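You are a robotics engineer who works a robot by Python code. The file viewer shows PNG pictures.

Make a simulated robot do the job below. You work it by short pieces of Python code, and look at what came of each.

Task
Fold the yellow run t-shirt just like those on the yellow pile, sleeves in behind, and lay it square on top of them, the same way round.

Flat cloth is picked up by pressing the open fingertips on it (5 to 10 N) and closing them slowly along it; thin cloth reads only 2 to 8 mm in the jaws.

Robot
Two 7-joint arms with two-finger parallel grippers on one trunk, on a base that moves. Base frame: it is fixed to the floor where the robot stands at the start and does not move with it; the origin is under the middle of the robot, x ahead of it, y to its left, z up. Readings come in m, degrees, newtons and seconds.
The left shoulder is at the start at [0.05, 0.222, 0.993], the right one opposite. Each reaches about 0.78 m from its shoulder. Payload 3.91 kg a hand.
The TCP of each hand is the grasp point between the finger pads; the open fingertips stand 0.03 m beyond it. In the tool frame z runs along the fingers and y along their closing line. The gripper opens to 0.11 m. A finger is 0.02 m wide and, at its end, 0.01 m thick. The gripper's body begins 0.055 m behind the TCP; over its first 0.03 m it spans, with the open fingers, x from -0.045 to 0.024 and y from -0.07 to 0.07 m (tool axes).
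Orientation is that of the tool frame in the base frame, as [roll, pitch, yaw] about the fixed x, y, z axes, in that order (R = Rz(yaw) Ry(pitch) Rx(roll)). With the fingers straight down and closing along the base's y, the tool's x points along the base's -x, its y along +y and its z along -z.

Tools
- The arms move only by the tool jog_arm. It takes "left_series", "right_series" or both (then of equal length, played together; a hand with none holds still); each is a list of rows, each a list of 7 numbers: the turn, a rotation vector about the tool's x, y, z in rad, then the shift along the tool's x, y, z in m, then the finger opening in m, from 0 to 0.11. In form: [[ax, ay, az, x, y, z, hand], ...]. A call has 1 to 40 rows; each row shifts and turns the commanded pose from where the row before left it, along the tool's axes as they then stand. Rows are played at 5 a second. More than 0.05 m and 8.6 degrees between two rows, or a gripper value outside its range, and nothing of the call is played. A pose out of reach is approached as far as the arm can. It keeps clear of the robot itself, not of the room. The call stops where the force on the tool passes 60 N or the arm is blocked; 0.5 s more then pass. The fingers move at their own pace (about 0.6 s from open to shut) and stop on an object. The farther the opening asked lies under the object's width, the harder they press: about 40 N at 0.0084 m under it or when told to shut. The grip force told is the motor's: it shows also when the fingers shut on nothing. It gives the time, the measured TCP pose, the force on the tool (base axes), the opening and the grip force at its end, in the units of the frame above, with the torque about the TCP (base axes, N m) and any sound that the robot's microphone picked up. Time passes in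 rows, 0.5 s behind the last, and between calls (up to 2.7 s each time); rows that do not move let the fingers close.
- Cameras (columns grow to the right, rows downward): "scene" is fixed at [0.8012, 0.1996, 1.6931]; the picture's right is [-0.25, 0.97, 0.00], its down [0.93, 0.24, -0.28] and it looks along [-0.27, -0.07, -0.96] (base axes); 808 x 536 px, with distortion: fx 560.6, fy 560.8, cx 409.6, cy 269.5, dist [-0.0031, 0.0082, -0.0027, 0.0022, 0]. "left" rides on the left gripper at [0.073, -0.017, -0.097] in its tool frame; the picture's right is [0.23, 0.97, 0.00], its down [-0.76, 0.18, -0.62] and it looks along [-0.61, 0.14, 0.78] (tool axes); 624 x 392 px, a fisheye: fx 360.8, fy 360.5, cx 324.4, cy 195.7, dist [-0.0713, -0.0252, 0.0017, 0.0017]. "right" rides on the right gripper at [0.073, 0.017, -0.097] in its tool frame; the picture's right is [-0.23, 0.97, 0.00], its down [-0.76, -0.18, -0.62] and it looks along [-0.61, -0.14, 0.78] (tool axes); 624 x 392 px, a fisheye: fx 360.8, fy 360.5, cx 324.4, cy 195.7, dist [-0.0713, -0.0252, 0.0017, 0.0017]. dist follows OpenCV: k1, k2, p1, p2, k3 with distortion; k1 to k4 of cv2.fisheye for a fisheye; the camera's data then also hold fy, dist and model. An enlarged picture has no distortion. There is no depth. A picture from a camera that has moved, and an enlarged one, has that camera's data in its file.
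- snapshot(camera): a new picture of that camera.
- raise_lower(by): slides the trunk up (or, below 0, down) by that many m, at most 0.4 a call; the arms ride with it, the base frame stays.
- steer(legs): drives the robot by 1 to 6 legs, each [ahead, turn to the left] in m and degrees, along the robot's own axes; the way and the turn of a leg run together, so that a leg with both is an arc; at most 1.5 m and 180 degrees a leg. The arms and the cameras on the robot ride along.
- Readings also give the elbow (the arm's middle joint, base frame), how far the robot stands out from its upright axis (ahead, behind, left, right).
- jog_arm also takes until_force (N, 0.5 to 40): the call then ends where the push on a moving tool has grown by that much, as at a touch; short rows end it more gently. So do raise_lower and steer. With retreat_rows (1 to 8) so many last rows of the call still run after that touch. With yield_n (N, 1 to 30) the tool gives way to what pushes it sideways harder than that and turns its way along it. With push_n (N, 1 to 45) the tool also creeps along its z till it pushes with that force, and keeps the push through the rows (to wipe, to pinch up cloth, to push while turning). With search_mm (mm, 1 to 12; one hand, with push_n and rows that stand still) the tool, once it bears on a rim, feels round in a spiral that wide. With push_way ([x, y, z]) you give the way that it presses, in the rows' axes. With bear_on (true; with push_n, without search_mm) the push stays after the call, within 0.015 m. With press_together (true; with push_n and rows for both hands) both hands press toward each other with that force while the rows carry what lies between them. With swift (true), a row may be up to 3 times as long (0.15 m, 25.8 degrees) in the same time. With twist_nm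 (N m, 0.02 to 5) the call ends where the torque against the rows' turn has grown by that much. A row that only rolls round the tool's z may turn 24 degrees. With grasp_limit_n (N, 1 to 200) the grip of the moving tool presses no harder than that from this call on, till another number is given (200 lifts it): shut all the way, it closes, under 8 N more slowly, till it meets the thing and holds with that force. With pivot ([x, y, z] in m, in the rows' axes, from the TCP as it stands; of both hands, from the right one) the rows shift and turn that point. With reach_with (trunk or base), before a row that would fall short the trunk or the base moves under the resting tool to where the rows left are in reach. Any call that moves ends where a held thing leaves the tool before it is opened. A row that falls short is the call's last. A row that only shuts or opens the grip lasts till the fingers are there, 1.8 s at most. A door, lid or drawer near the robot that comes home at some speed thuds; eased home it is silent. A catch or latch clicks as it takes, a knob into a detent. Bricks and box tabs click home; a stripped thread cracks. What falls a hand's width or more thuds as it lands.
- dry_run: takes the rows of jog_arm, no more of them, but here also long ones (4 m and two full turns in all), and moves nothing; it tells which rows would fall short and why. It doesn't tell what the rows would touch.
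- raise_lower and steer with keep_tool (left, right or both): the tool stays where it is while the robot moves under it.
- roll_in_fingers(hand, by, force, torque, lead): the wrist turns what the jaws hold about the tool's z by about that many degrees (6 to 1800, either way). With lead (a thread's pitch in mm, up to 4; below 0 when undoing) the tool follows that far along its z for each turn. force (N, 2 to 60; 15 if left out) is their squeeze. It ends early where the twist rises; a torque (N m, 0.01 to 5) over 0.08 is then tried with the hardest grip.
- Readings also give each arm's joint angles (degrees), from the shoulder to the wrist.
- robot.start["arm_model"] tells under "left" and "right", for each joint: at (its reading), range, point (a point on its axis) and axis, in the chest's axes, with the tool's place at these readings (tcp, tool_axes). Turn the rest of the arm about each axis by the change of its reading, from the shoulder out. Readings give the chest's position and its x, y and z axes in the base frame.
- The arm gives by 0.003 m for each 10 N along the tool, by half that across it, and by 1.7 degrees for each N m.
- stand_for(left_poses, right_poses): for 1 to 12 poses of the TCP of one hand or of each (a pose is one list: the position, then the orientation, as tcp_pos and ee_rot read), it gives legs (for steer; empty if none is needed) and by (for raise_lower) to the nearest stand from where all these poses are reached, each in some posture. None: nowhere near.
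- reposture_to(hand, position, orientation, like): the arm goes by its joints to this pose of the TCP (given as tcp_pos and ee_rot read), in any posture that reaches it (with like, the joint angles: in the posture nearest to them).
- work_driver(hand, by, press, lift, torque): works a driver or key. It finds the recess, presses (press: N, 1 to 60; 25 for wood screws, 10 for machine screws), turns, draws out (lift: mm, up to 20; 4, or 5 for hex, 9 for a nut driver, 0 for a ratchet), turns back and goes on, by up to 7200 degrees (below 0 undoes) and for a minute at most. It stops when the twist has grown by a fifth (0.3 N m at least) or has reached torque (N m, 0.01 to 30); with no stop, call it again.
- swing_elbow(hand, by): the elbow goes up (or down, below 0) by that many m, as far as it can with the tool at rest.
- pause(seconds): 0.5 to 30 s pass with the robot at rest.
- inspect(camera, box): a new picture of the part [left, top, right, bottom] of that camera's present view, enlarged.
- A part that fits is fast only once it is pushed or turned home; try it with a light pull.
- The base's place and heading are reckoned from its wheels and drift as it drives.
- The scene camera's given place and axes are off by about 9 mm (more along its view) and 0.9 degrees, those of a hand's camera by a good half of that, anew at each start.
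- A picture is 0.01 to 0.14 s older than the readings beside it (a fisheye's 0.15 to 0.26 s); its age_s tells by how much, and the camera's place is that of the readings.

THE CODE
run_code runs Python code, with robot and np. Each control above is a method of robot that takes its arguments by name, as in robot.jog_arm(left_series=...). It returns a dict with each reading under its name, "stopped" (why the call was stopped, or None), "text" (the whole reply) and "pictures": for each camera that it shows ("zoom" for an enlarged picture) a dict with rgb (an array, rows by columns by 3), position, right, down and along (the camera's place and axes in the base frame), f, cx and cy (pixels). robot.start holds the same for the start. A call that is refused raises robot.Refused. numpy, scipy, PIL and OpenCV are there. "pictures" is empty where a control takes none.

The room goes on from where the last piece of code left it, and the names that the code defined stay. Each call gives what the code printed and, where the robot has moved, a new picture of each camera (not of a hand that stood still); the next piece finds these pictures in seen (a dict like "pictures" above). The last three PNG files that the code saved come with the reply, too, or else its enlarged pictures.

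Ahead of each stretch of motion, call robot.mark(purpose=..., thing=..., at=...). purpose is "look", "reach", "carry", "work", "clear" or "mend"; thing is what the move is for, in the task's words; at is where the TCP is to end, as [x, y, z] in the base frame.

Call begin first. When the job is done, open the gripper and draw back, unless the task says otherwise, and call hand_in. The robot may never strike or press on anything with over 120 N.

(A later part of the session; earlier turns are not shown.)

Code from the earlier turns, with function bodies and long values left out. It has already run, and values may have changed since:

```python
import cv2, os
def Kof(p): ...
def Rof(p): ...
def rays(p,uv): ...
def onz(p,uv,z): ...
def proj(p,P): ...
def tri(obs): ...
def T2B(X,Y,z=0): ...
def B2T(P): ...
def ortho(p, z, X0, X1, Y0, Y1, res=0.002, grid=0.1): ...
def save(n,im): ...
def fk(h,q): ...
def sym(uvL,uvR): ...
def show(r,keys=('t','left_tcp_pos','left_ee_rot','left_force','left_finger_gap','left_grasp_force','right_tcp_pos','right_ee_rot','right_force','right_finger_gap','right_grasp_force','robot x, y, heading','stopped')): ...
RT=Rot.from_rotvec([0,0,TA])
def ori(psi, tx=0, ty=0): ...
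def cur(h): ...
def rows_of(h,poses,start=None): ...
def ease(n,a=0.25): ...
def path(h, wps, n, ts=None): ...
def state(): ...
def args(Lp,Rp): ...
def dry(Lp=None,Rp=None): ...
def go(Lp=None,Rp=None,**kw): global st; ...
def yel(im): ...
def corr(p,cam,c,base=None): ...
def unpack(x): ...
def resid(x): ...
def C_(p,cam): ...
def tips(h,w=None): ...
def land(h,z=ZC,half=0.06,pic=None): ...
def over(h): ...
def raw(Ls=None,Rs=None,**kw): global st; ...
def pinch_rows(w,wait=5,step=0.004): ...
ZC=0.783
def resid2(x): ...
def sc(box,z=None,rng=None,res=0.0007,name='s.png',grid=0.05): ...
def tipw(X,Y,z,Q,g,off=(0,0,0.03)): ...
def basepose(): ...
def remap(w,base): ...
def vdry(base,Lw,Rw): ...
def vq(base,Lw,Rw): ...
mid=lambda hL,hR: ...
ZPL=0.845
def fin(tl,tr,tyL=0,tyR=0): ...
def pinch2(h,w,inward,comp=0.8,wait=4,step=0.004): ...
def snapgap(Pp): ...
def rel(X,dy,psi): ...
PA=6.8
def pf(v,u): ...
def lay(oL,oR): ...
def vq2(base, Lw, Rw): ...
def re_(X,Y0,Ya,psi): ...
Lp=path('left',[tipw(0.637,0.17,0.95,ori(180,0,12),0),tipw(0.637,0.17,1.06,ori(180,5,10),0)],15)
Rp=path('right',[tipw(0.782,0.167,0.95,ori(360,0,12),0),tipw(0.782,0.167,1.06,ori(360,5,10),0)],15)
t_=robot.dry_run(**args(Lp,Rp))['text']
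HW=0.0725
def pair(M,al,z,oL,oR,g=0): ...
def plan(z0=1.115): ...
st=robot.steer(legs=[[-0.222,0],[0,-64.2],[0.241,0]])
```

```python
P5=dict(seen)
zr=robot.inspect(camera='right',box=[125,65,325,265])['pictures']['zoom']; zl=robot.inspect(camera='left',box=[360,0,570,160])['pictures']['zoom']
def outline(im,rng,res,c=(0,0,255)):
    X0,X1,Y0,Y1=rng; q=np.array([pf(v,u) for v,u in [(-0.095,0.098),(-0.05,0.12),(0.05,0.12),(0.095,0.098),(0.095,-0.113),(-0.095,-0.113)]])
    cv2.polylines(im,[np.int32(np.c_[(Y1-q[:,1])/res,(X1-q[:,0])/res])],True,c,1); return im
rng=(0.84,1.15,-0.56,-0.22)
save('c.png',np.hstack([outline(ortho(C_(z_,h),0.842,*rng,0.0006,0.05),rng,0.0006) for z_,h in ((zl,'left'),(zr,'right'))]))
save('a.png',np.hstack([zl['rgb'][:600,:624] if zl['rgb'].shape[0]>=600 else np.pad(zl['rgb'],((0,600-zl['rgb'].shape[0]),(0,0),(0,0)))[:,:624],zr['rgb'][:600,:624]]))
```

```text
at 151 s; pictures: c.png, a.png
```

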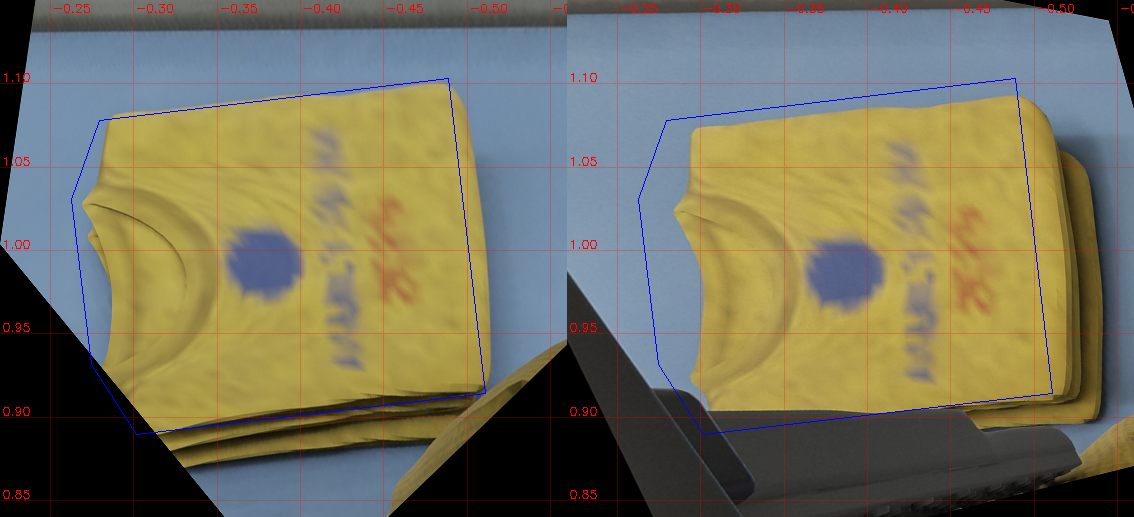

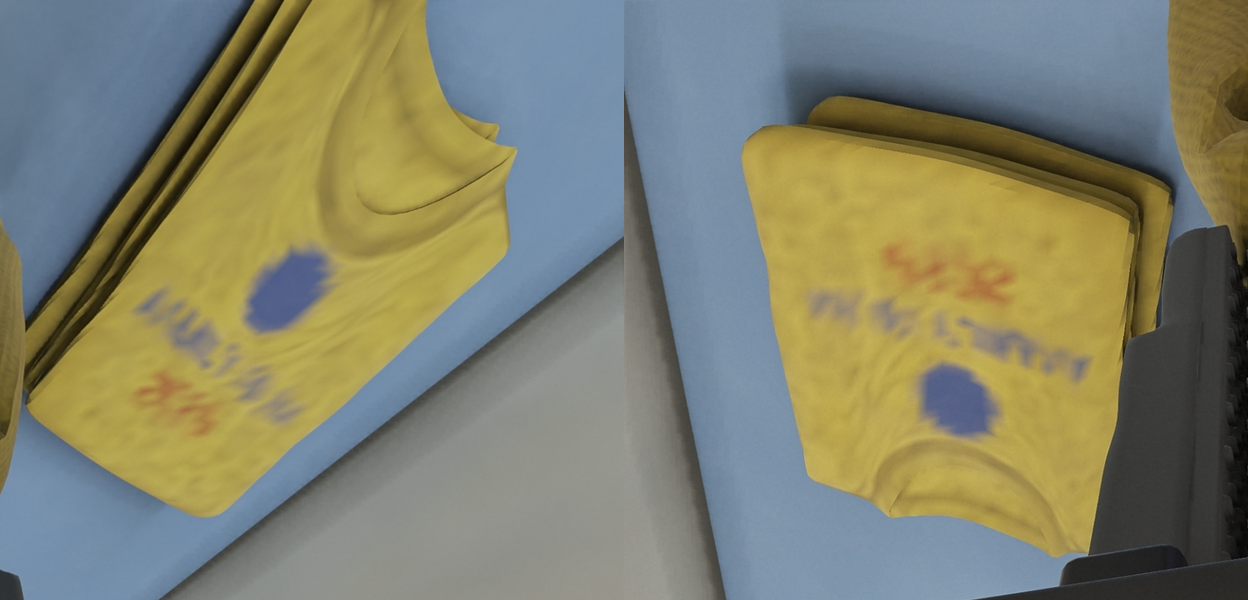

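```python
PC=np.array([0.996,-0.394]); PA=6.3
z0=1.125
ws=[pair((0.835,-0.50),92,z0-0.005,(15,0),(15,0)),pair((0.91,-0.37),48,z0,(25,0),(22,14)),pair(pf(0,0.125),PA,z0,(30,3),(28,26))]
ts=[0.27,0.62,1]
# dense way-points keep the two grips the same distance apart
from scipy.interpolate import PchipInterpolator as PI
def tipT(h): p,Q=cur(h); return B2T(p+Q.apply([0,0,0.03]))
def pairpath(keys,ts,n):
    l,r_=tipT('left'),tipT('right'); d=l-r_
    def lean(h):
        z=(RT.inv()*cur(h)[1]).apply([0,0,1.]); a_=np.degrees(np.arccos(-z[2])); n_=np.hypot(z[0],z[1])+1e-9; return [a_*z[0]/n_,a_*z[1]/n_]
    k0=[*(l+r_)[:2]/2,np.degrees(np.arctan2(d[1],d[0])),(l[2]+r_[2])/2,*lean('left'),*lean('right')]
    f=PI(np.r_[0,ts],np.array([k0]+[[*M,al,z,*oL,*oR] for M,al,z,oL,oR in keys]))
    out=[pair(k[:2],k[2],k[3],k[4:6],k[6:8]) for k in f(np.clip(ease(n),0,1))]
    return [o[0] for o in out],[o[1] for o in out]
keys=[((0.835,-0.50),92,z0-0.005,(15,0),(15,0)),((0.91,-0.37),48,z0,(25,0),(22,14)),(pf(0,0.125),PA,z0,(30,3),(28,26))]
Lp,Rp=pairpath(keys,ts,26)
rest=[pair(pf(0,0.02),PA,ZPL+0.15,(28,6),(20,26)),pair(pf(0,-0.115),PA,ZPL+0.03,(28,10),(15,28))]
dry(Lp+[w[0] for w in rest],Rp+[w[1] for w in rest])
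```

```text
left_series 28 max step 0.1823 6.2
right_series 28 max step 0.1814 7.9
left hand would fall short: row 28 (row 28: the arm is stretched; short by 0.005 m and 0.0 degrees; no clear posture reaches the last pose from here; it does with the base 0.1 m ahead and 0.0 to the left; it does with the tool turned by [-5.0, -13.0, -6.0] degrees about the base axes; with reach_with the robot looks for a place from which the rows are in reach)
at 151 s; pictures: scene
```

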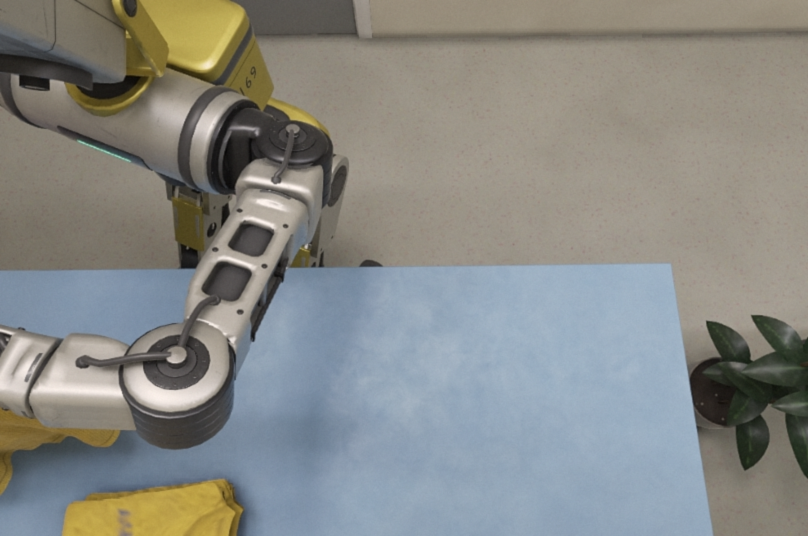

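```python
robot.mark(purpose='carry',thing='folded yellow run t-shirt',at=Lp[-1][0].tolist())
go(Lp,Rp)
r=robot.inspect(camera='scene',box=[40,380,300,536]); save('a.png',r['pictures']['zoom']['rgb'])
```

```text
left T [ 1.0398 -0.2633  1.1513] z [ 0.5   0.05 -0.86] psi 6.4 F [ 0.7  0.4 -0.1] gap 0.0034 grip 39.7 q [120.6, 43.1, -95.8, 74.3, 81.8, -94.0, -124.3] elbow [ 0.78 -0.06  1.21]
right T [ 0.8962 -0.2902  1.1494] z [ 0.45  0.42 -0.78] psi 179.6 F [ 0.7  0.3 -0.2] gap 0.002 grip 33.1 q [126.8, -16.0, -100.1, 54.1, 127.3, -57.1, 41.4] elbow [ 0.6  -0.57  1.26]
t 157.2 chest [ 0.3917 -0.3542  1.0936] head -21.5 stopped None
["left joints allow a turn about the tool's z of: [40.0, -300.0]", "right joints allow a turn about the tool's z of: [130.0, -220.0]"]
at 158 s; pictures: scene, right, left, a.png
```

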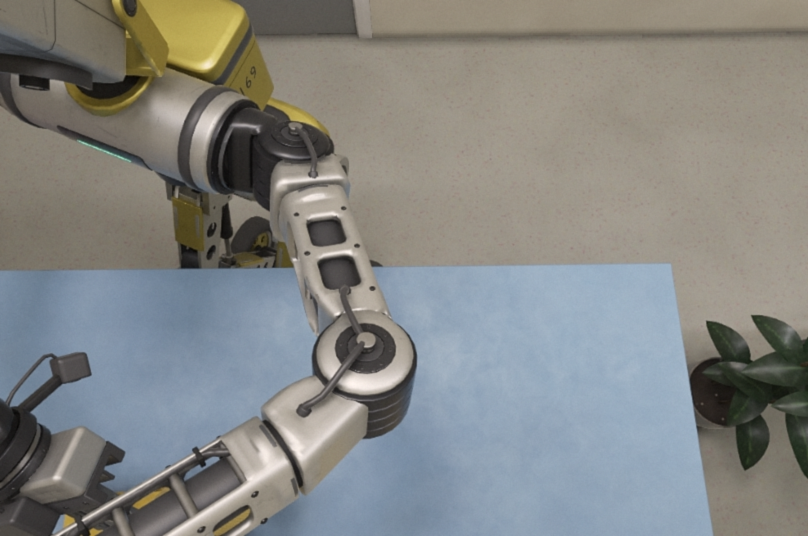

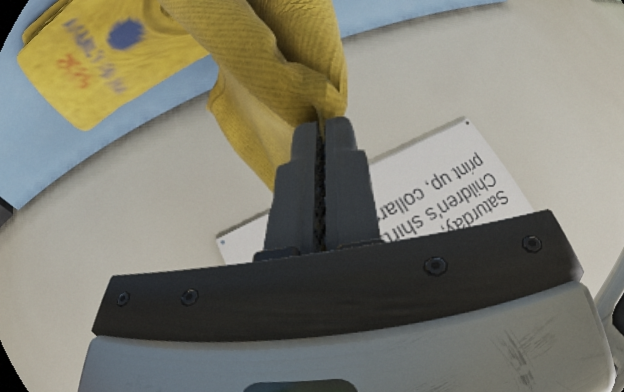

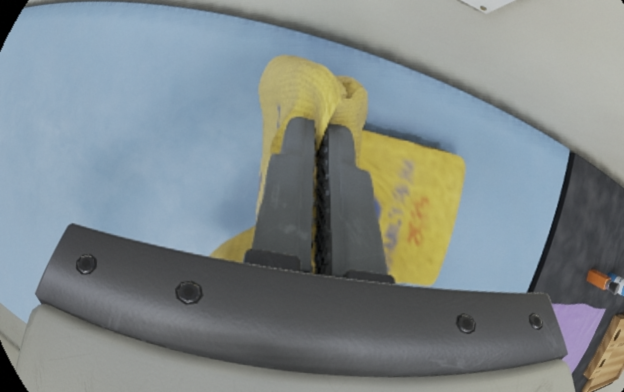

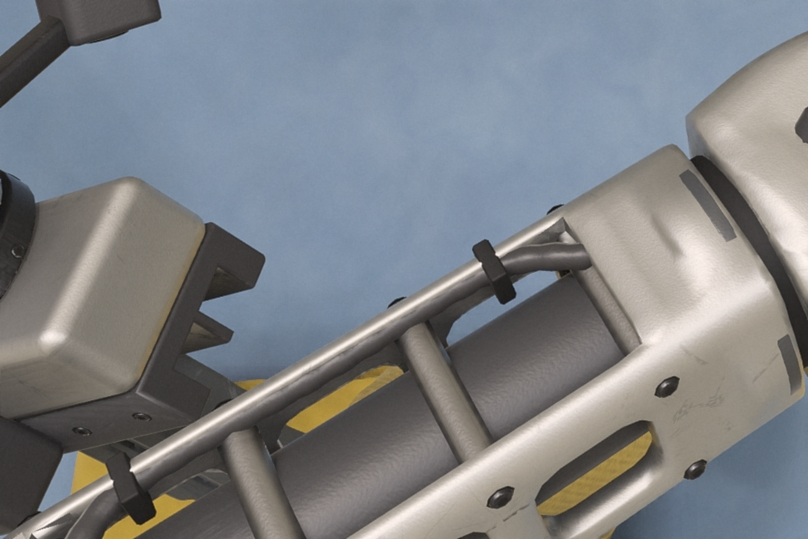

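```python
keys=[(pf(0,0.118),PA,1.085,(30,3),(27,26)),(pf(0,0.095),PA,1.058,(29,3),(26,26)),(pf(0,0.05),PA,1.04,(28,4),(24,26)),(pf(0,-0.035),PA,0.955,(28,5),(19,27)),(pf(0,-0.098),PA,0.885,(29,6),(15,28))]
ts=[0.12,0.23,0.38,0.73,1]
Lp,Rp=pairpath(keys,ts,28)
e=pair(pf(0,-0.118),PA,0.868,(30,3),(15,28))
t_=robot.dry_run(**args(Lp+[e[0]],Rp+[e[1]]))['text']; print(t_)
if 'every row' in t_:
    robot.mark(purpose='carry',thing='folded yellow run t-shirt onto the yellow pile',at=Lp[-1][0].tolist())
    go(Lp,Rp)
    r=robot.inspect(camera='scene',box=[40,380,300,536]); save('a.png',r['pictures']['zoom']['rgb'])
```

```text
every row is in reach
left T [ 1.0633 -0.4865  0.9105] z [ 0.48  0.1  -0.87] psi 5.4 F [0.4 1.1 0.3] gap 0.0034 grip 40.2 q [92.5, 3.4, -102.5, 39.0, 72.8, -74.4, -111.9] elbow [ 0.8  -0.28  1.1 ]
right T [ 0.9263 -0.5143  0.9112] z [ 0.25  0.46 -0.85] psi -178.2 F [0.3 1.9 0.2] gap 0.002 grip 32.6 q [97.1, 9.7, -107.9, 61.8, 125.7, -53.5, 12.8] elbow [ 0.62 -0.72  1.12]
t 163.5 chest [ 0.3917 -0.3543  1.0927] head -21.5 stopped None
["left joints allow a turn about the tool's z of: [60.0, -290.0]", "right joints allow a turn about the tool's z of: [90.0, -190.0]"]
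at 164 s; pictures: scene, right, left, a.png
```

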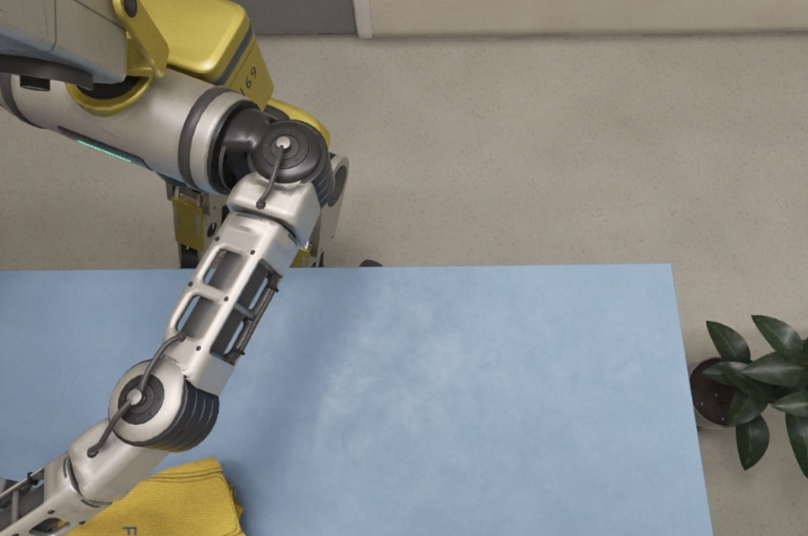

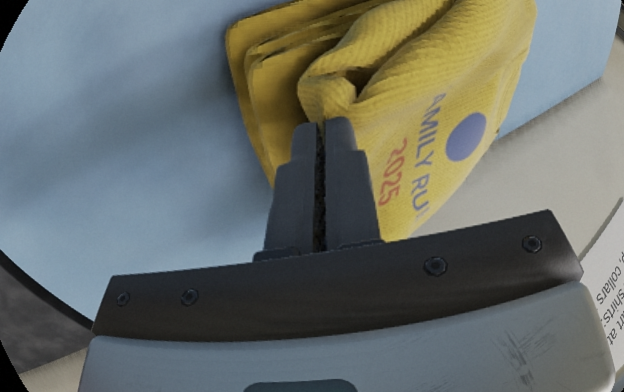

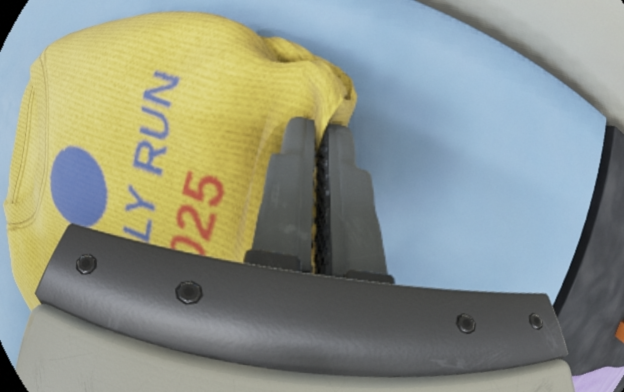

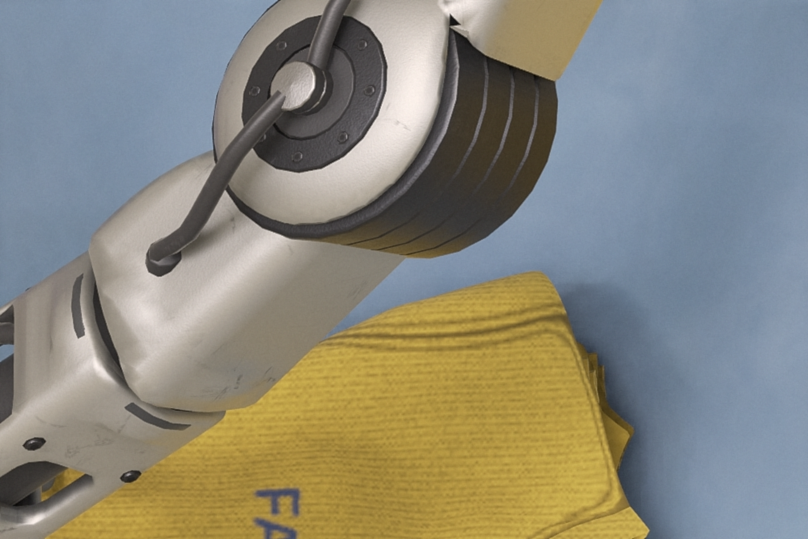

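```python
zs=r['pictures']['zoom']
zl=robot.inspect(camera='left',box=[0,0,380,330])['pictures']['zoom']; zr=robot.inspect(camera='right',box=[210,0,560,250])['pictures']['zoom']
rng=(0.80,1.18,-0.56,-0.2)
save('c.png',np.hstack([outline(ortho(C_(z_,h),0.865,*rng,0.0008,0.05),rng,0.0008) for z_,h in ((zs,'scene'),(seen['left'],'left'),(seen['right'],'right'))]))
save('a.png',zl['rgb']); save('b.png',zr['rgb'])
```

```text
at 167 s; pictures: c.png, a.png, b.png
```

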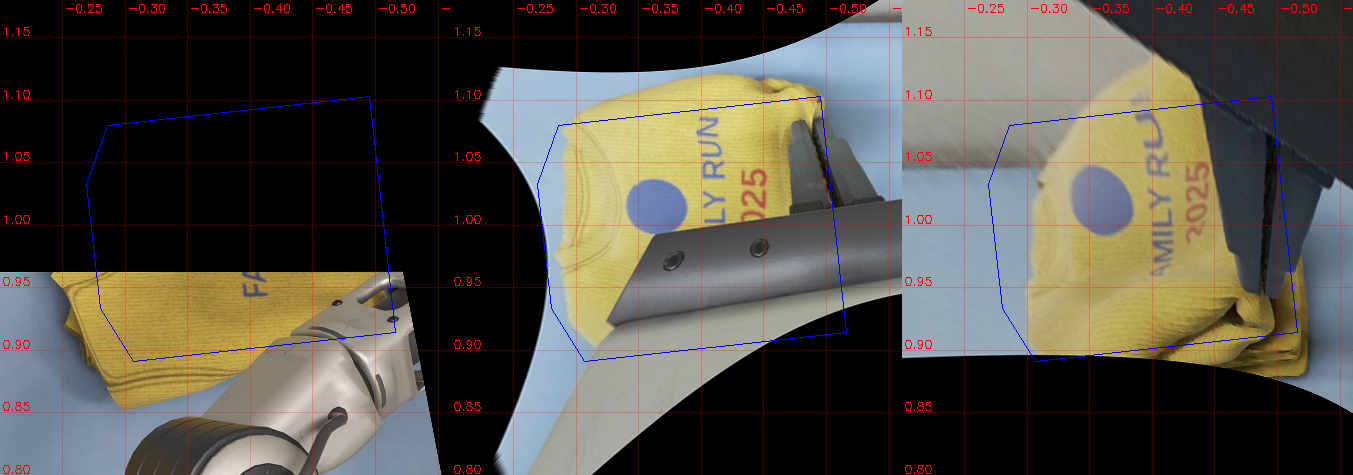

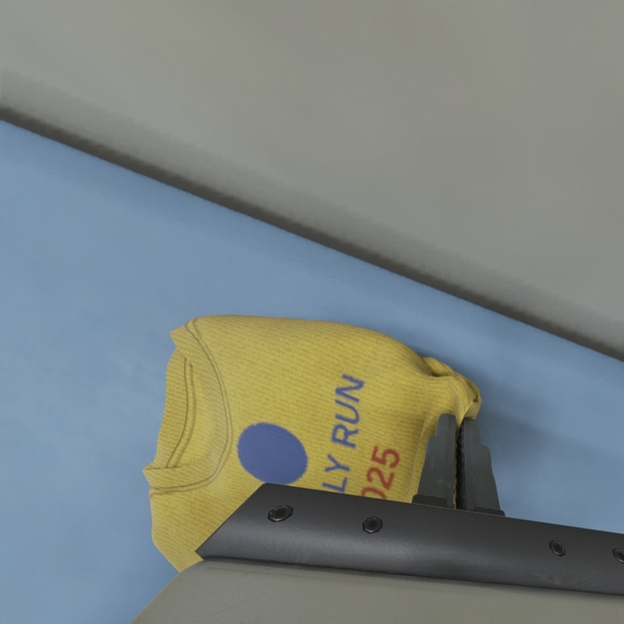

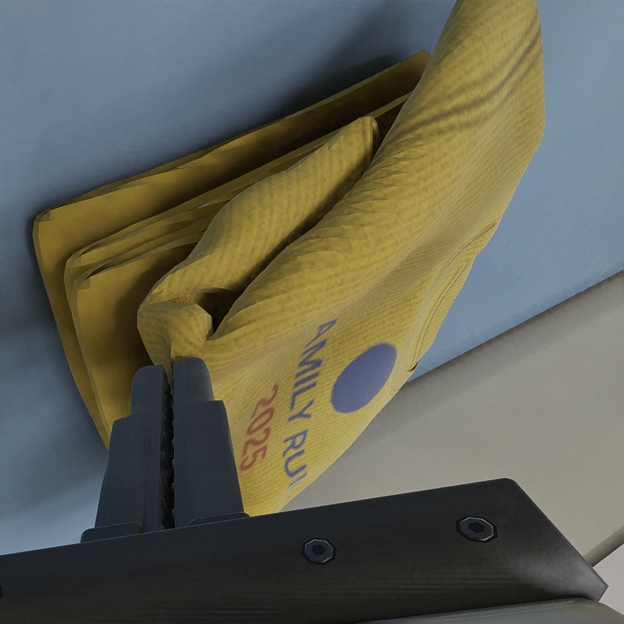

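```python
def toP(P):
    T=B2T(P); a_=np.radians(PA); d=T[...,:2]-PC
    return np.stack([d@[np.cos(a_),np.sin(a_)],d@[-np.sin(a_),np.cos(a_)],T[...,2]],-1)
ZL,ZR,ZSn=C_(zl,'left'),C_(zr,'right'),C_(zs,'scene')
for n_,o in {'dot':[(ZL,(272,452)),(ZR,(364,378))],'5':[(ZL,(388,457)),(ZR,(250,462))],'R':[(ZL,(339,431)),(ZR,(295,430))],'near tip':[(ZL,(143,470)),(ZSn,(649,537))],'near neck':[(ZL,(150,492)),(ZSn,(622,500))]}.items():
    X,e=tri(o); print(n_,toP(X),e)
for z in (0.85,0.865,0.88):
    print(z,'near shoulder corner',toP(onz(ZSn,[(542,272),(330,342)],z)).round(3).tolist(),'far',toP(onz(ZL,[(170,332),(198,316),(340,324)],z)).round(3).tolist())
```

```text
dot [0.0234 0.0293 0.8658] [2.9, 3.0]
5 [ 0.0369 -0.0535  0.8689] [2.6, 3.3]
R [ 0.0478 -0.0128  0.8597] [2.1, 2.3]
near tip [-0.016   0.1478  0.8377] [4.2, 7.7]
near neck [-0.0326  0.1374  0.8419] [3.5, 6.5]
0.85 near shoulder corner [[-0.131, 0.107, 0.85], [-0.111, 0.01, 0.85]] far [[0.093, 0.113, 0.85], [0.108, 0.095, 0.85], [0.126, -0.001, 0.85]]
0.865 near shoulder corner [[-0.131, 0.112, 0.865], [-0.112, 0.017, 0.865]] far [[0.091, 0.096, 0.865], [0.105, 0.079, 0.865], [0.121, -0.009, 0.865]]
0.88 near shoulder corner [[-0.131, 0.117, 0.88], [-0.112, 0.024, 0.88]] far [[0.089, 0.079, 0.88], [0.102, 0.064, 0.88], [0.117, -0.016, 0.88]]
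at 167 s; pictures: none, as the robot has not moved
```

```python
save('a.png',robot.inspect(camera='right',box=[215,0,420,150])['pictures']['zoom']['rgb'])
save('b.png',robot.inspect(camera='left',box=[150,0,380,170])['pictures']['zoom']['rgb'])
```

```text
at 168 s; pictures: a.png, b.png
```

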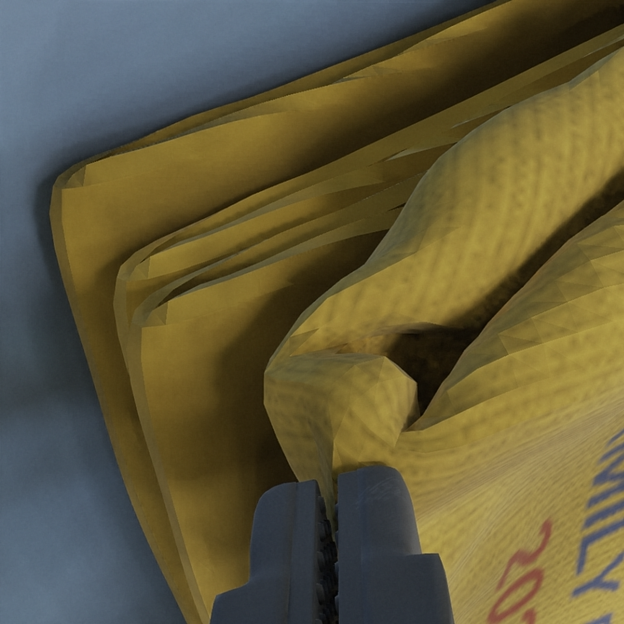

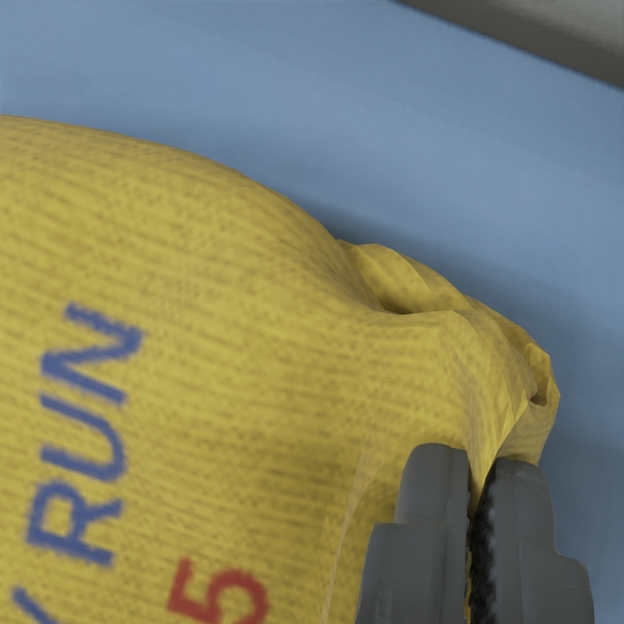

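```python
X_,Y_,h_,z_=basepose(); bb=(X_-0.07*np.cos(np.radians(h_)),Y_-0.07*np.sin(np.radians(h_)),h_); print(bb)
up=[(pf(0,-0.03),PA,0.99,(28,5),(19,24)),(pf(0,0.0),PA,1.125,(30,3),(24,20))]
Lp,Rp=pairpath(up,[0.5,1],14); dry(Lp,Rp)
for bb_ in [bb,(bb[0],bb[1],-26),(bb[0],bb[1],-30)]:
  for Ys in (-0.60,-0.57):
    ws=[pair(pf(0,0.0)+[-0.065,0.026],PA,1.125,(30,3),(24,20)),pair((0.80,-0.48),3,1.11,(15,-5),(10,5)),pair((0.71,Ys),0,1.04,(5,-15),(0,0)),pair((0.71,Ys+0.08),0,0.99,(5,-15),(0,-5)),pair((0.71,Ys+0.27),0,0.81,(0,-20),(0,-15))]
    print(bb_[2],Ys,vq(bb_,[w[0] for w in ws],[w[1] for w in ws]))
```

```text
(np.float64(0.3265386304114583), np.float64(-0.3286976750445298), np.float64(-21.47760282735937))
left_series 14 max step 0.0234 0.6
right_series 14 max step 0.0235 1.1
every row is in reach
-21.47760282735937 -0.6 ok
-21.47760282735937 -0.57 ok
-26 -0.6 ok
-26 -0.57 R:5: joint 2 at its 0.021
-30 -0.6 R:5: joint 2 at its 0.01
-30 -0.57 R:5: joint 2 at its 0.046
at 168 s; pictures: scene
```

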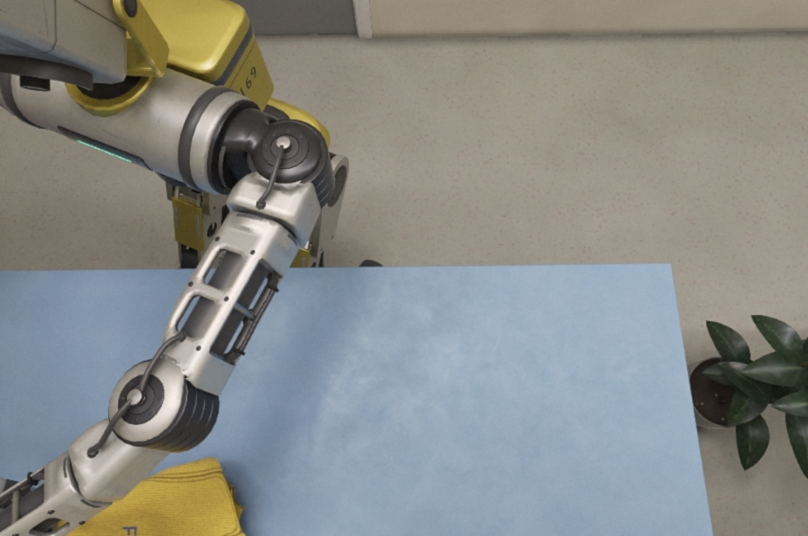

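```python
robot.mark(purpose='mend',thing='yellow run t-shirt, whose side folds opened',at=T2B(0.73,-0.62,1.09).tolist())
Lp,Rp=pairpath(up,[0.5,1],15); go(Lp,Rp)
if min(st['left_finger_gap'],st['right_finger_gap'])>0.001:
    st=robot.steer(legs=[[-0.07,0]]); state()
    keys=[((0.80,-0.48),3,1.115,(15,-5),(10,5)),((0.73,-0.62),0,1.06,(6,-16),(2,0))]
    Lp,Rp=pairpath(keys,[0.5,1],17)
    t_=robot.dry_run(**args(Lp,Rp))['text']; print(t_)
    if 'every row' in t_: go(Lp,Rp)
```

```text
left T [ 1.0525 -0.3867  1.151 ] z [ 0.5   0.05 -0.86] psi 6.1 F [0.4 0.5 0.4] gap 0.0034 grip 40.5 q [117.0, 20.5, -95.9, 53.2, 82.1, -92.1, -122.6] elbow [ 0.79 -0.18  1.22]
right T [ 0.9121 -0.4108  1.1503] z [ 0.39  0.33 -0.86] psi -177.9 F [ 0.5  1.  -1.4] gap 0.002 grip 32.9 q [124.1, -4.7, -101.2, 54.0, 127.6, -68.5, 30.1] elbow [ 0.6  -0.63  1.25]
t 171.7 chest [ 0.3917 -0.3542  1.0929] head -21.5 stopped None
["left joints allow a turn about the tool's z of: [50.0, -290.0]", "right joints allow a turn about the tool's z of: [90.0, -190.0]"]
left T [ 0.9882 -0.3611  1.151 ] z [ 0.5   0.05 -0.86] psi 6.1 F [ 0.2 -0.1 -0.1] gap 0.0034 grip 39.8 q [116.9, 20.5, -95.9, 53.2, 82.1, -92.1, -122.6] elbow [ 0.72 -0.16  1.22]
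right T [ 0.8478 -0.3856  1.1499] z [ 0.39  0.33 -0.86] psi -177.8 F [ 0.4  0.9 -1. ] gap 0.002 grip 32.6 q [124.1, -4.5, -101.2, 54.4, 127.4, -68.2, 30.1] elbow [ 0.54 -0.6   1.25]
t 173.2 chest [ 0.3274 -0.3287  1.0929] head -21.8 stopped None
every row is in reach
left T [ 0.799  -0.6122  1.0881] z [ 0.1  -0.28 -0.96] psi 0.9 F [ 0.6  1.6 -0.7] gap 0.0034 grip 40.0 q [108.0, -7.6, -82.2, 43.8, 97.1, -89.3, -104.6] elbow [ 0.69 -0.3   1.19]
right T [ 0.6574 -0.62    1.0897] z [ 0.04  0.   -1.  ] psi -179.9 F [ 0.   0.5 -0.6] gap 0.002 grip 32.4 q [135.1, 35.8, -113.4, 99.2, 124.6, -88.6, 34.2] elbow [ 0.4  -0.77  1.27]
t 178.0 chest [ 0.3272 -0.3286  1.0927] head -21.8 stopped None
["left joints allow a turn about the tool's z of: [60.0, -280.0]", "right joints allow a turn about the tool's z of: [150.0, -210.0]"]
at 178 s; pictures: scene, right, left
```

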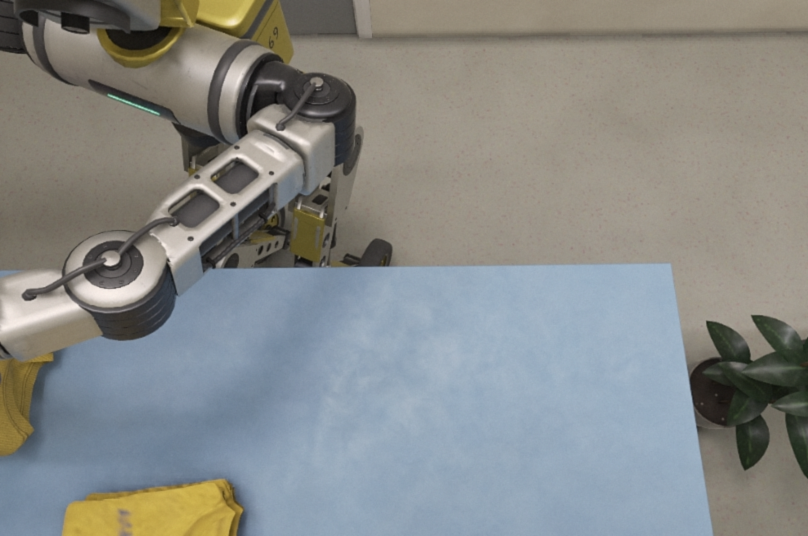

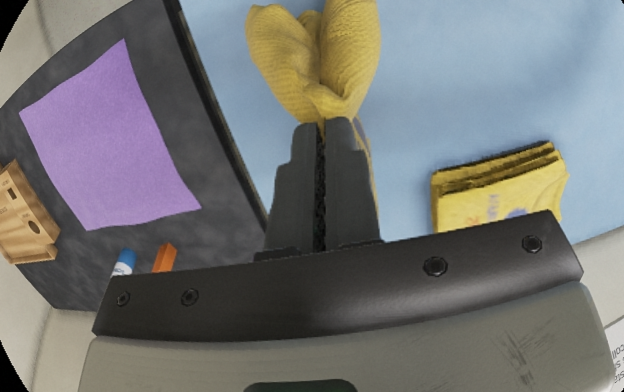

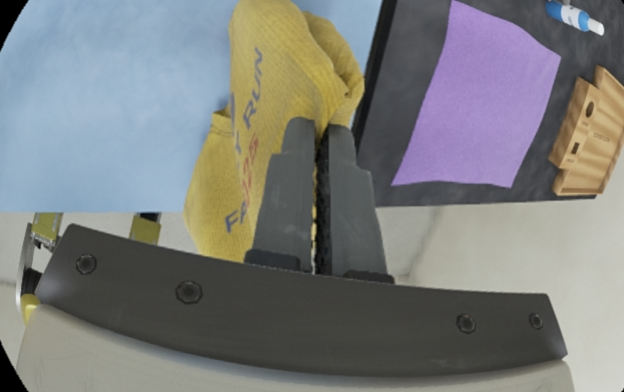

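```python
keys=[((0.73,-0.595),0,1.028,(5,-16),(0,0)),((0.73,-0.505),0,1.005,(4,-16),(0,-3)),((0.73,-0.41),0,0.915,(2,-18),(0,-10)),((0.73,-0.315),0,0.812,(0,-22),(0,-17))]
Lp,Rp=pairpath(keys,[0.12,0.36,0.68,1],24)
t_=robot.dry_run(**args(Lp,Rp))['text']; print(t_)
if 'every row' in t_:
    robot.mark(purpose='mend',thing='yellow run t-shirt, whose side folds opened',at=Lp[-1][0].tolist())
    go(Lp,Rp)
```

```text
every row is in reach
left T [ 0.8025 -0.3028  0.8408] z [ 0.   -0.37 -0.93] psi -0.1 F [1.  0.  0.5] gap 0.0034 grip 39.9 q [80.8, 60.8, -93.3, 110.6, 89.2, -60.2, -110.4] elbow [0.7  0.03 1.06]
right T [ 0.6585 -0.3071  0.84  ] z [ 0.   -0.29 -0.96] psi 179.9 F [1.  1.4 0. ] gap 0.002 grip 32.6 q [88.4, -23.4, -102.5, 78.0, 88.0, -94.9, 80.0] elbow [ 0.59 -0.53  1.08]
t 185.4 chest [ 0.3272 -0.3286  1.0921] head -21.8 stopped None
["left joints allow a turn about the tool's z of: [60.0, -280.0]", "right joints allow a turn about the tool's z of: [90.0, -250.0]"]
at 186 s; pictures: scene, right, left
```

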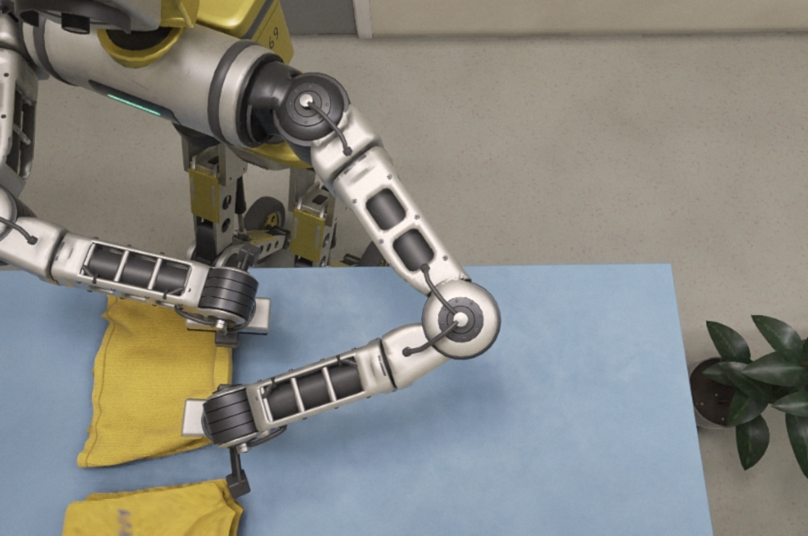

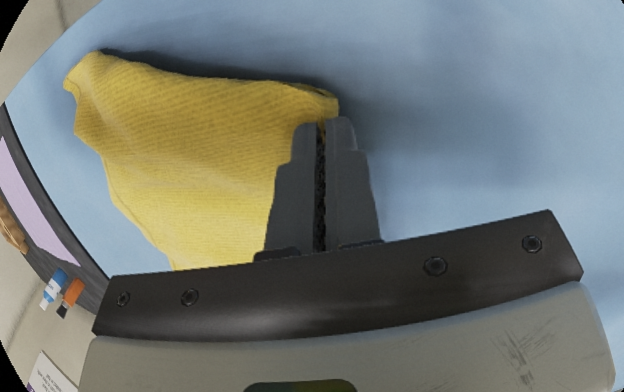

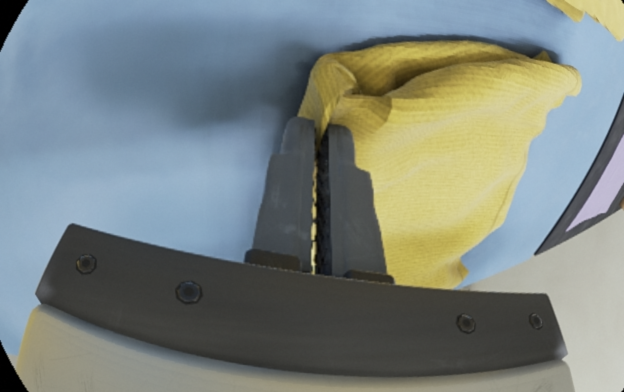

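```python
Lp=path('left',[tipw(0.8025,-0.312,0.815,ori(0,0,-20),0.03),tipw(0.80,-0.29,0.86,ori(5,0,-15),0.03),tipw(0.78,-0.27,0.93,ori(45,0,-10),0.03)],12,[0.25,0.55,1])
Rp=path('right',[tipw(0.6575,-0.315,0.815,ori(180,0,-15),0.03),tipw(0.655,-0.33,0.87,ori(182,0,-5),0.03),tipw(0.63,-0.55,0.93,ori(200,0,0),0.03)],12,[0.25,0.5,1])
Lp=[(P,Q,0.03) for P,Q,g in Lp]; Rp=[(P,Q,0.03) for P,Q,g in Rp]
dry(Lp,Rp)
```

```text
left_series 12 max step 0.0205 8.7
right_series 12 max step 0.0546 4.0
every row is in reach
at 189 s; pictures: scene
```

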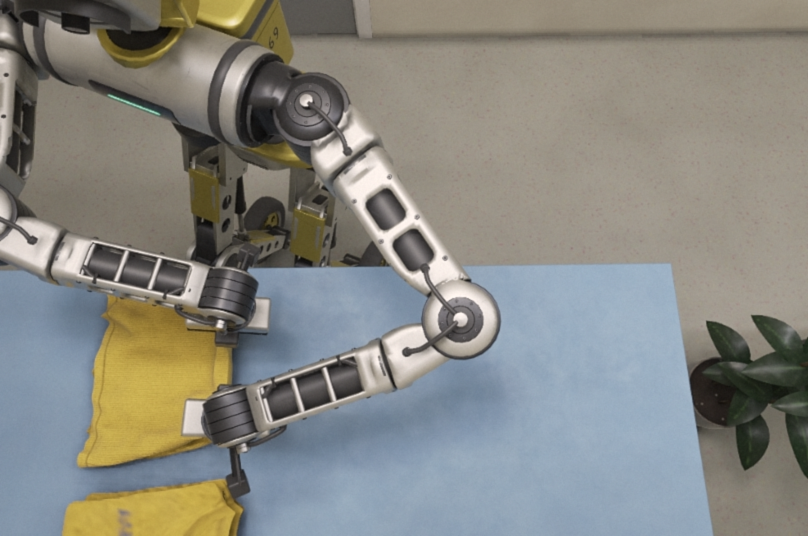

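```python
Lp=path('left',[tipw(0.8025,-0.312,0.815,ori(0,0,-20),0.03),tipw(0.805,-0.32,0.87,ori(0,0,-14),0.03),tipw(0.82,-0.47,0.91,ori(0,0,-8),0.03)],14,[0.22,0.5,1])
Rp=path('right',[tipw(0.6575,-0.315,0.815,ori(180,0,-15),0.03),tipw(0.655,-0.33,0.87,ori(180,0,-5),0.03),tipw(0.64,-0.47,0.91,ori(180,0,0),0.03)],14,[0.22,0.5,1])
Lp=[(P,Q,0.03) for P,Q,g in Lp]; Rp=[(P,Q,0.03) for P,Q,g in Rp]
t_=robot.dry_run(**args(Lp,Rp))['text']; print(t_)
if 'every row' in t_:
    robot.mark(purpose='mend',thing='hem of the yellow run t-shirt',at=Lp[-1][0].tolist())
    go(Lp,Rp)
    pl=robot.snapshot(camera='left')['pictures']['left']; pr=robot.snapshot(camera='right')['pictures']['right']
    save('c.png',np.hstack([ortho(C_(z_,h),ZC+0.01,0.54,0.94,-0.62,-0.26,0.0007,0.05) for z_,h in ((pl,'left'),(pr,'right'))]))
```

```text
every row is in reach
left T [ 0.8205 -0.4664  0.9401] z [-0.01 -0.14 -0.99] psi 0.0 F [ 0.3 -0.1  0.8] gap 0.0302 grip 0.0 q [94.7, 21.6, -90.2, 80.0, 95.6, -84.5, -99.9] elbow [ 0.75 -0.16  1.12]
right T [ 0.6399 -0.4693  0.9407] z [-0.  0. -1.] psi -179.9 F [ 0.6  1.8 -0.5] gap 0.03 grip 0.1 q [93.3, 19.7, -85.9, 112.1, 95.0, -93.5, 70.8] elbow [ 0.53 -0.74  1.11]
t 195.2 chest [ 0.3272 -0.3284  1.0926] head -21.8 stopped None
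["left joints allow a turn about the tool's z of: [70.0, -270.0]", "right joints allow a turn about the tool's z of: [100.0, -240.0]"]
at 195 s; pictures: scene, right, left, c.png
```

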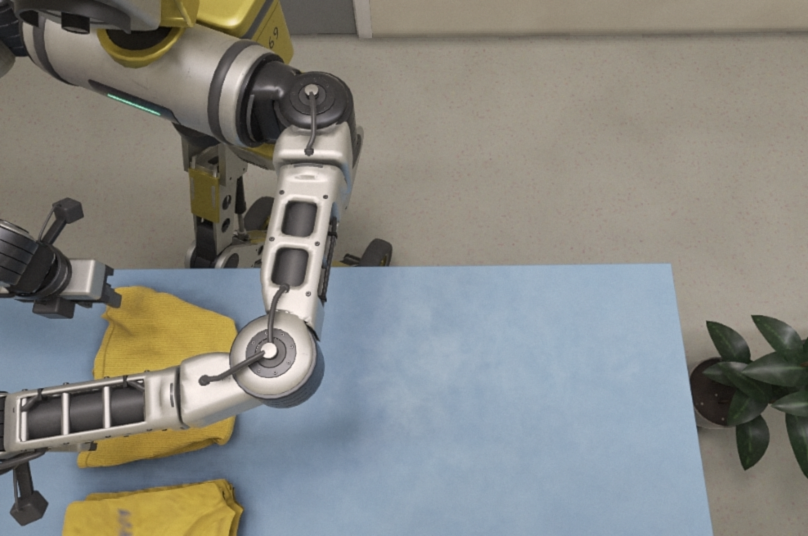

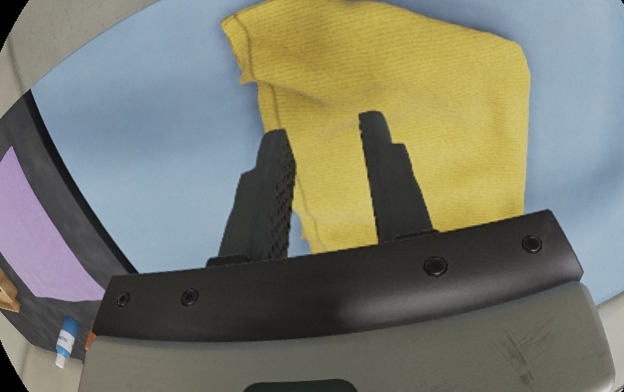

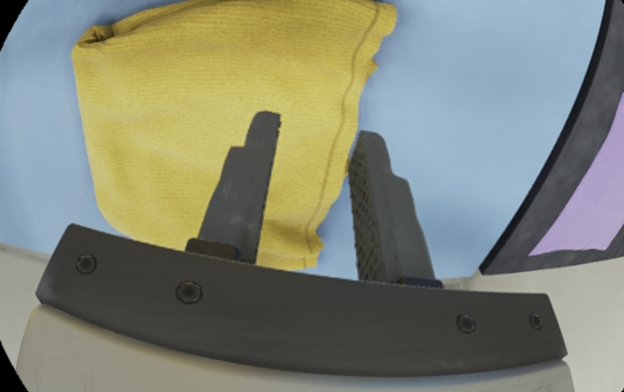

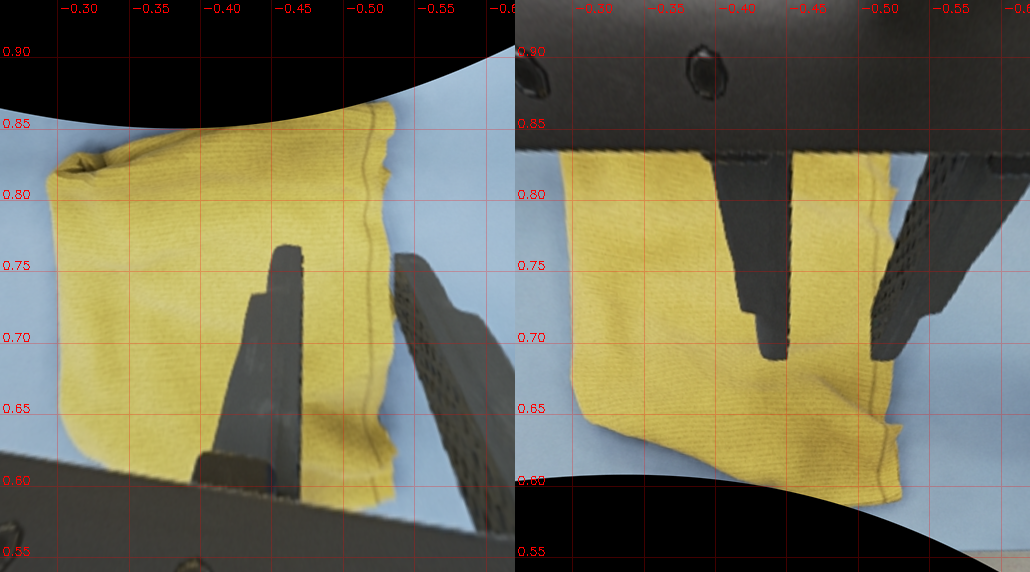

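```python
W=0.028; XN,XF=0.645,0.82
X_,Y_,h_,z_=basepose()
A_L=[tipw(XF,-0.505,ZC+0.005,ori(0),W),tipw(XF,-0.42,ZC+0.12,ori(0),0),tipw(XF,-0.32,ZC+0.185,ori(0,0,-10),0)]
A_R=[tipw(XN,-0.50,ZC+0.005,ori(180),W),tipw(XN,-0.42,ZC+0.12,ori(180),0),tipw(XN,-0.32,ZC+0.185,ori(180,0,-10),0)]
print(vq((X_,Y_,h_),A_L,A_R))
B_L=[A_L[-1],tipw(XF,-0.22,ZC+0.12,ori(0,0,-28),0),tipw(XF,-0.11,ZC+0.02,ori(0,0,-40),0),tipw(XF,-0.04,ZC+0.01,ori(0,0,5),0)]
B_R=[A_R[-1],tipw(XN,-0.22,ZC+0.12,ori(180,0,-20),0),tipw(XN,-0.11,ZC+0.02,ori(180,0,-30),0),tipw(XN,-0.04,ZC+0.01,ori(180,0,5),0)]
print([(h,vq((X_,Y_,h),B_L,B_R)) for h in (0,5,10,15,20)])
Lp=path('left',[tipw(XF,-0.505,ZC+0.032,ori(0),W)],8); Rp=path('right',[tipw(XN,-0.50,ZC+0.032,ori(180),W)],8)
Lp=[(P,Q,0.03) for P,Q,g in Lp]; Rp=[(P,Q,0.03) for P,Q,g in Rp]
go(Lp,Rp)
pl=robot.snapshot(camera='left')['pictures']['left']; pr=robot.snapshot(camera='right')['pictures']['right']
a_,b_=land('left',ZC+0.012,pic=pl),land('right',ZC+0.012,pic=pr); save('l.png',np.hstack([a_[:500,:500],b_[:500,:500]]))
```

```text
ok
[(0, 'R:3: joint 2 at its 0.133'), (5, 'R:3: joint 2, 6 at  0.103'), (10, 'R:3: joint 2, 6 at  0.074'), (15, 'R:3: joint 2, 6 at  0.044'), (20, 'L:3: joint 7 at its 0.01|R:3: the arm would  0.022')]
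left T [ 0.8206 -0.5052  0.8448] z [-0. -0. -1.] psi -0.1 F [1.2 0.1 0.9] gap 0.0302 grip 0.1 q [86.2, 7.9, -95.7, 63.4, 89.6, -82.6, -102.7] elbow [ 0.74 -0.23  1.07]
right T [ 0.6457 -0.5008  0.8449] z [-0.  0. -1.] psi 179.7 F [-0.   1.9  0.8] gap 0.03 grip 0.0 q [84.2, 24.5, -95.2, 111.4, 82.5, -85.0, 66.1] elbow [ 0.51 -0.75  1.06]
t 197.3 chest [ 0.3271 -0.3286  1.0929] head -21.8 stopped None
["left joints allow a turn about the tool's z of: [70.0, -270.0]", "right joints allow a turn about the tool's z of: [110.0, -230.0]"]
at 197 s; pictures: scene, right, left, l.png
```

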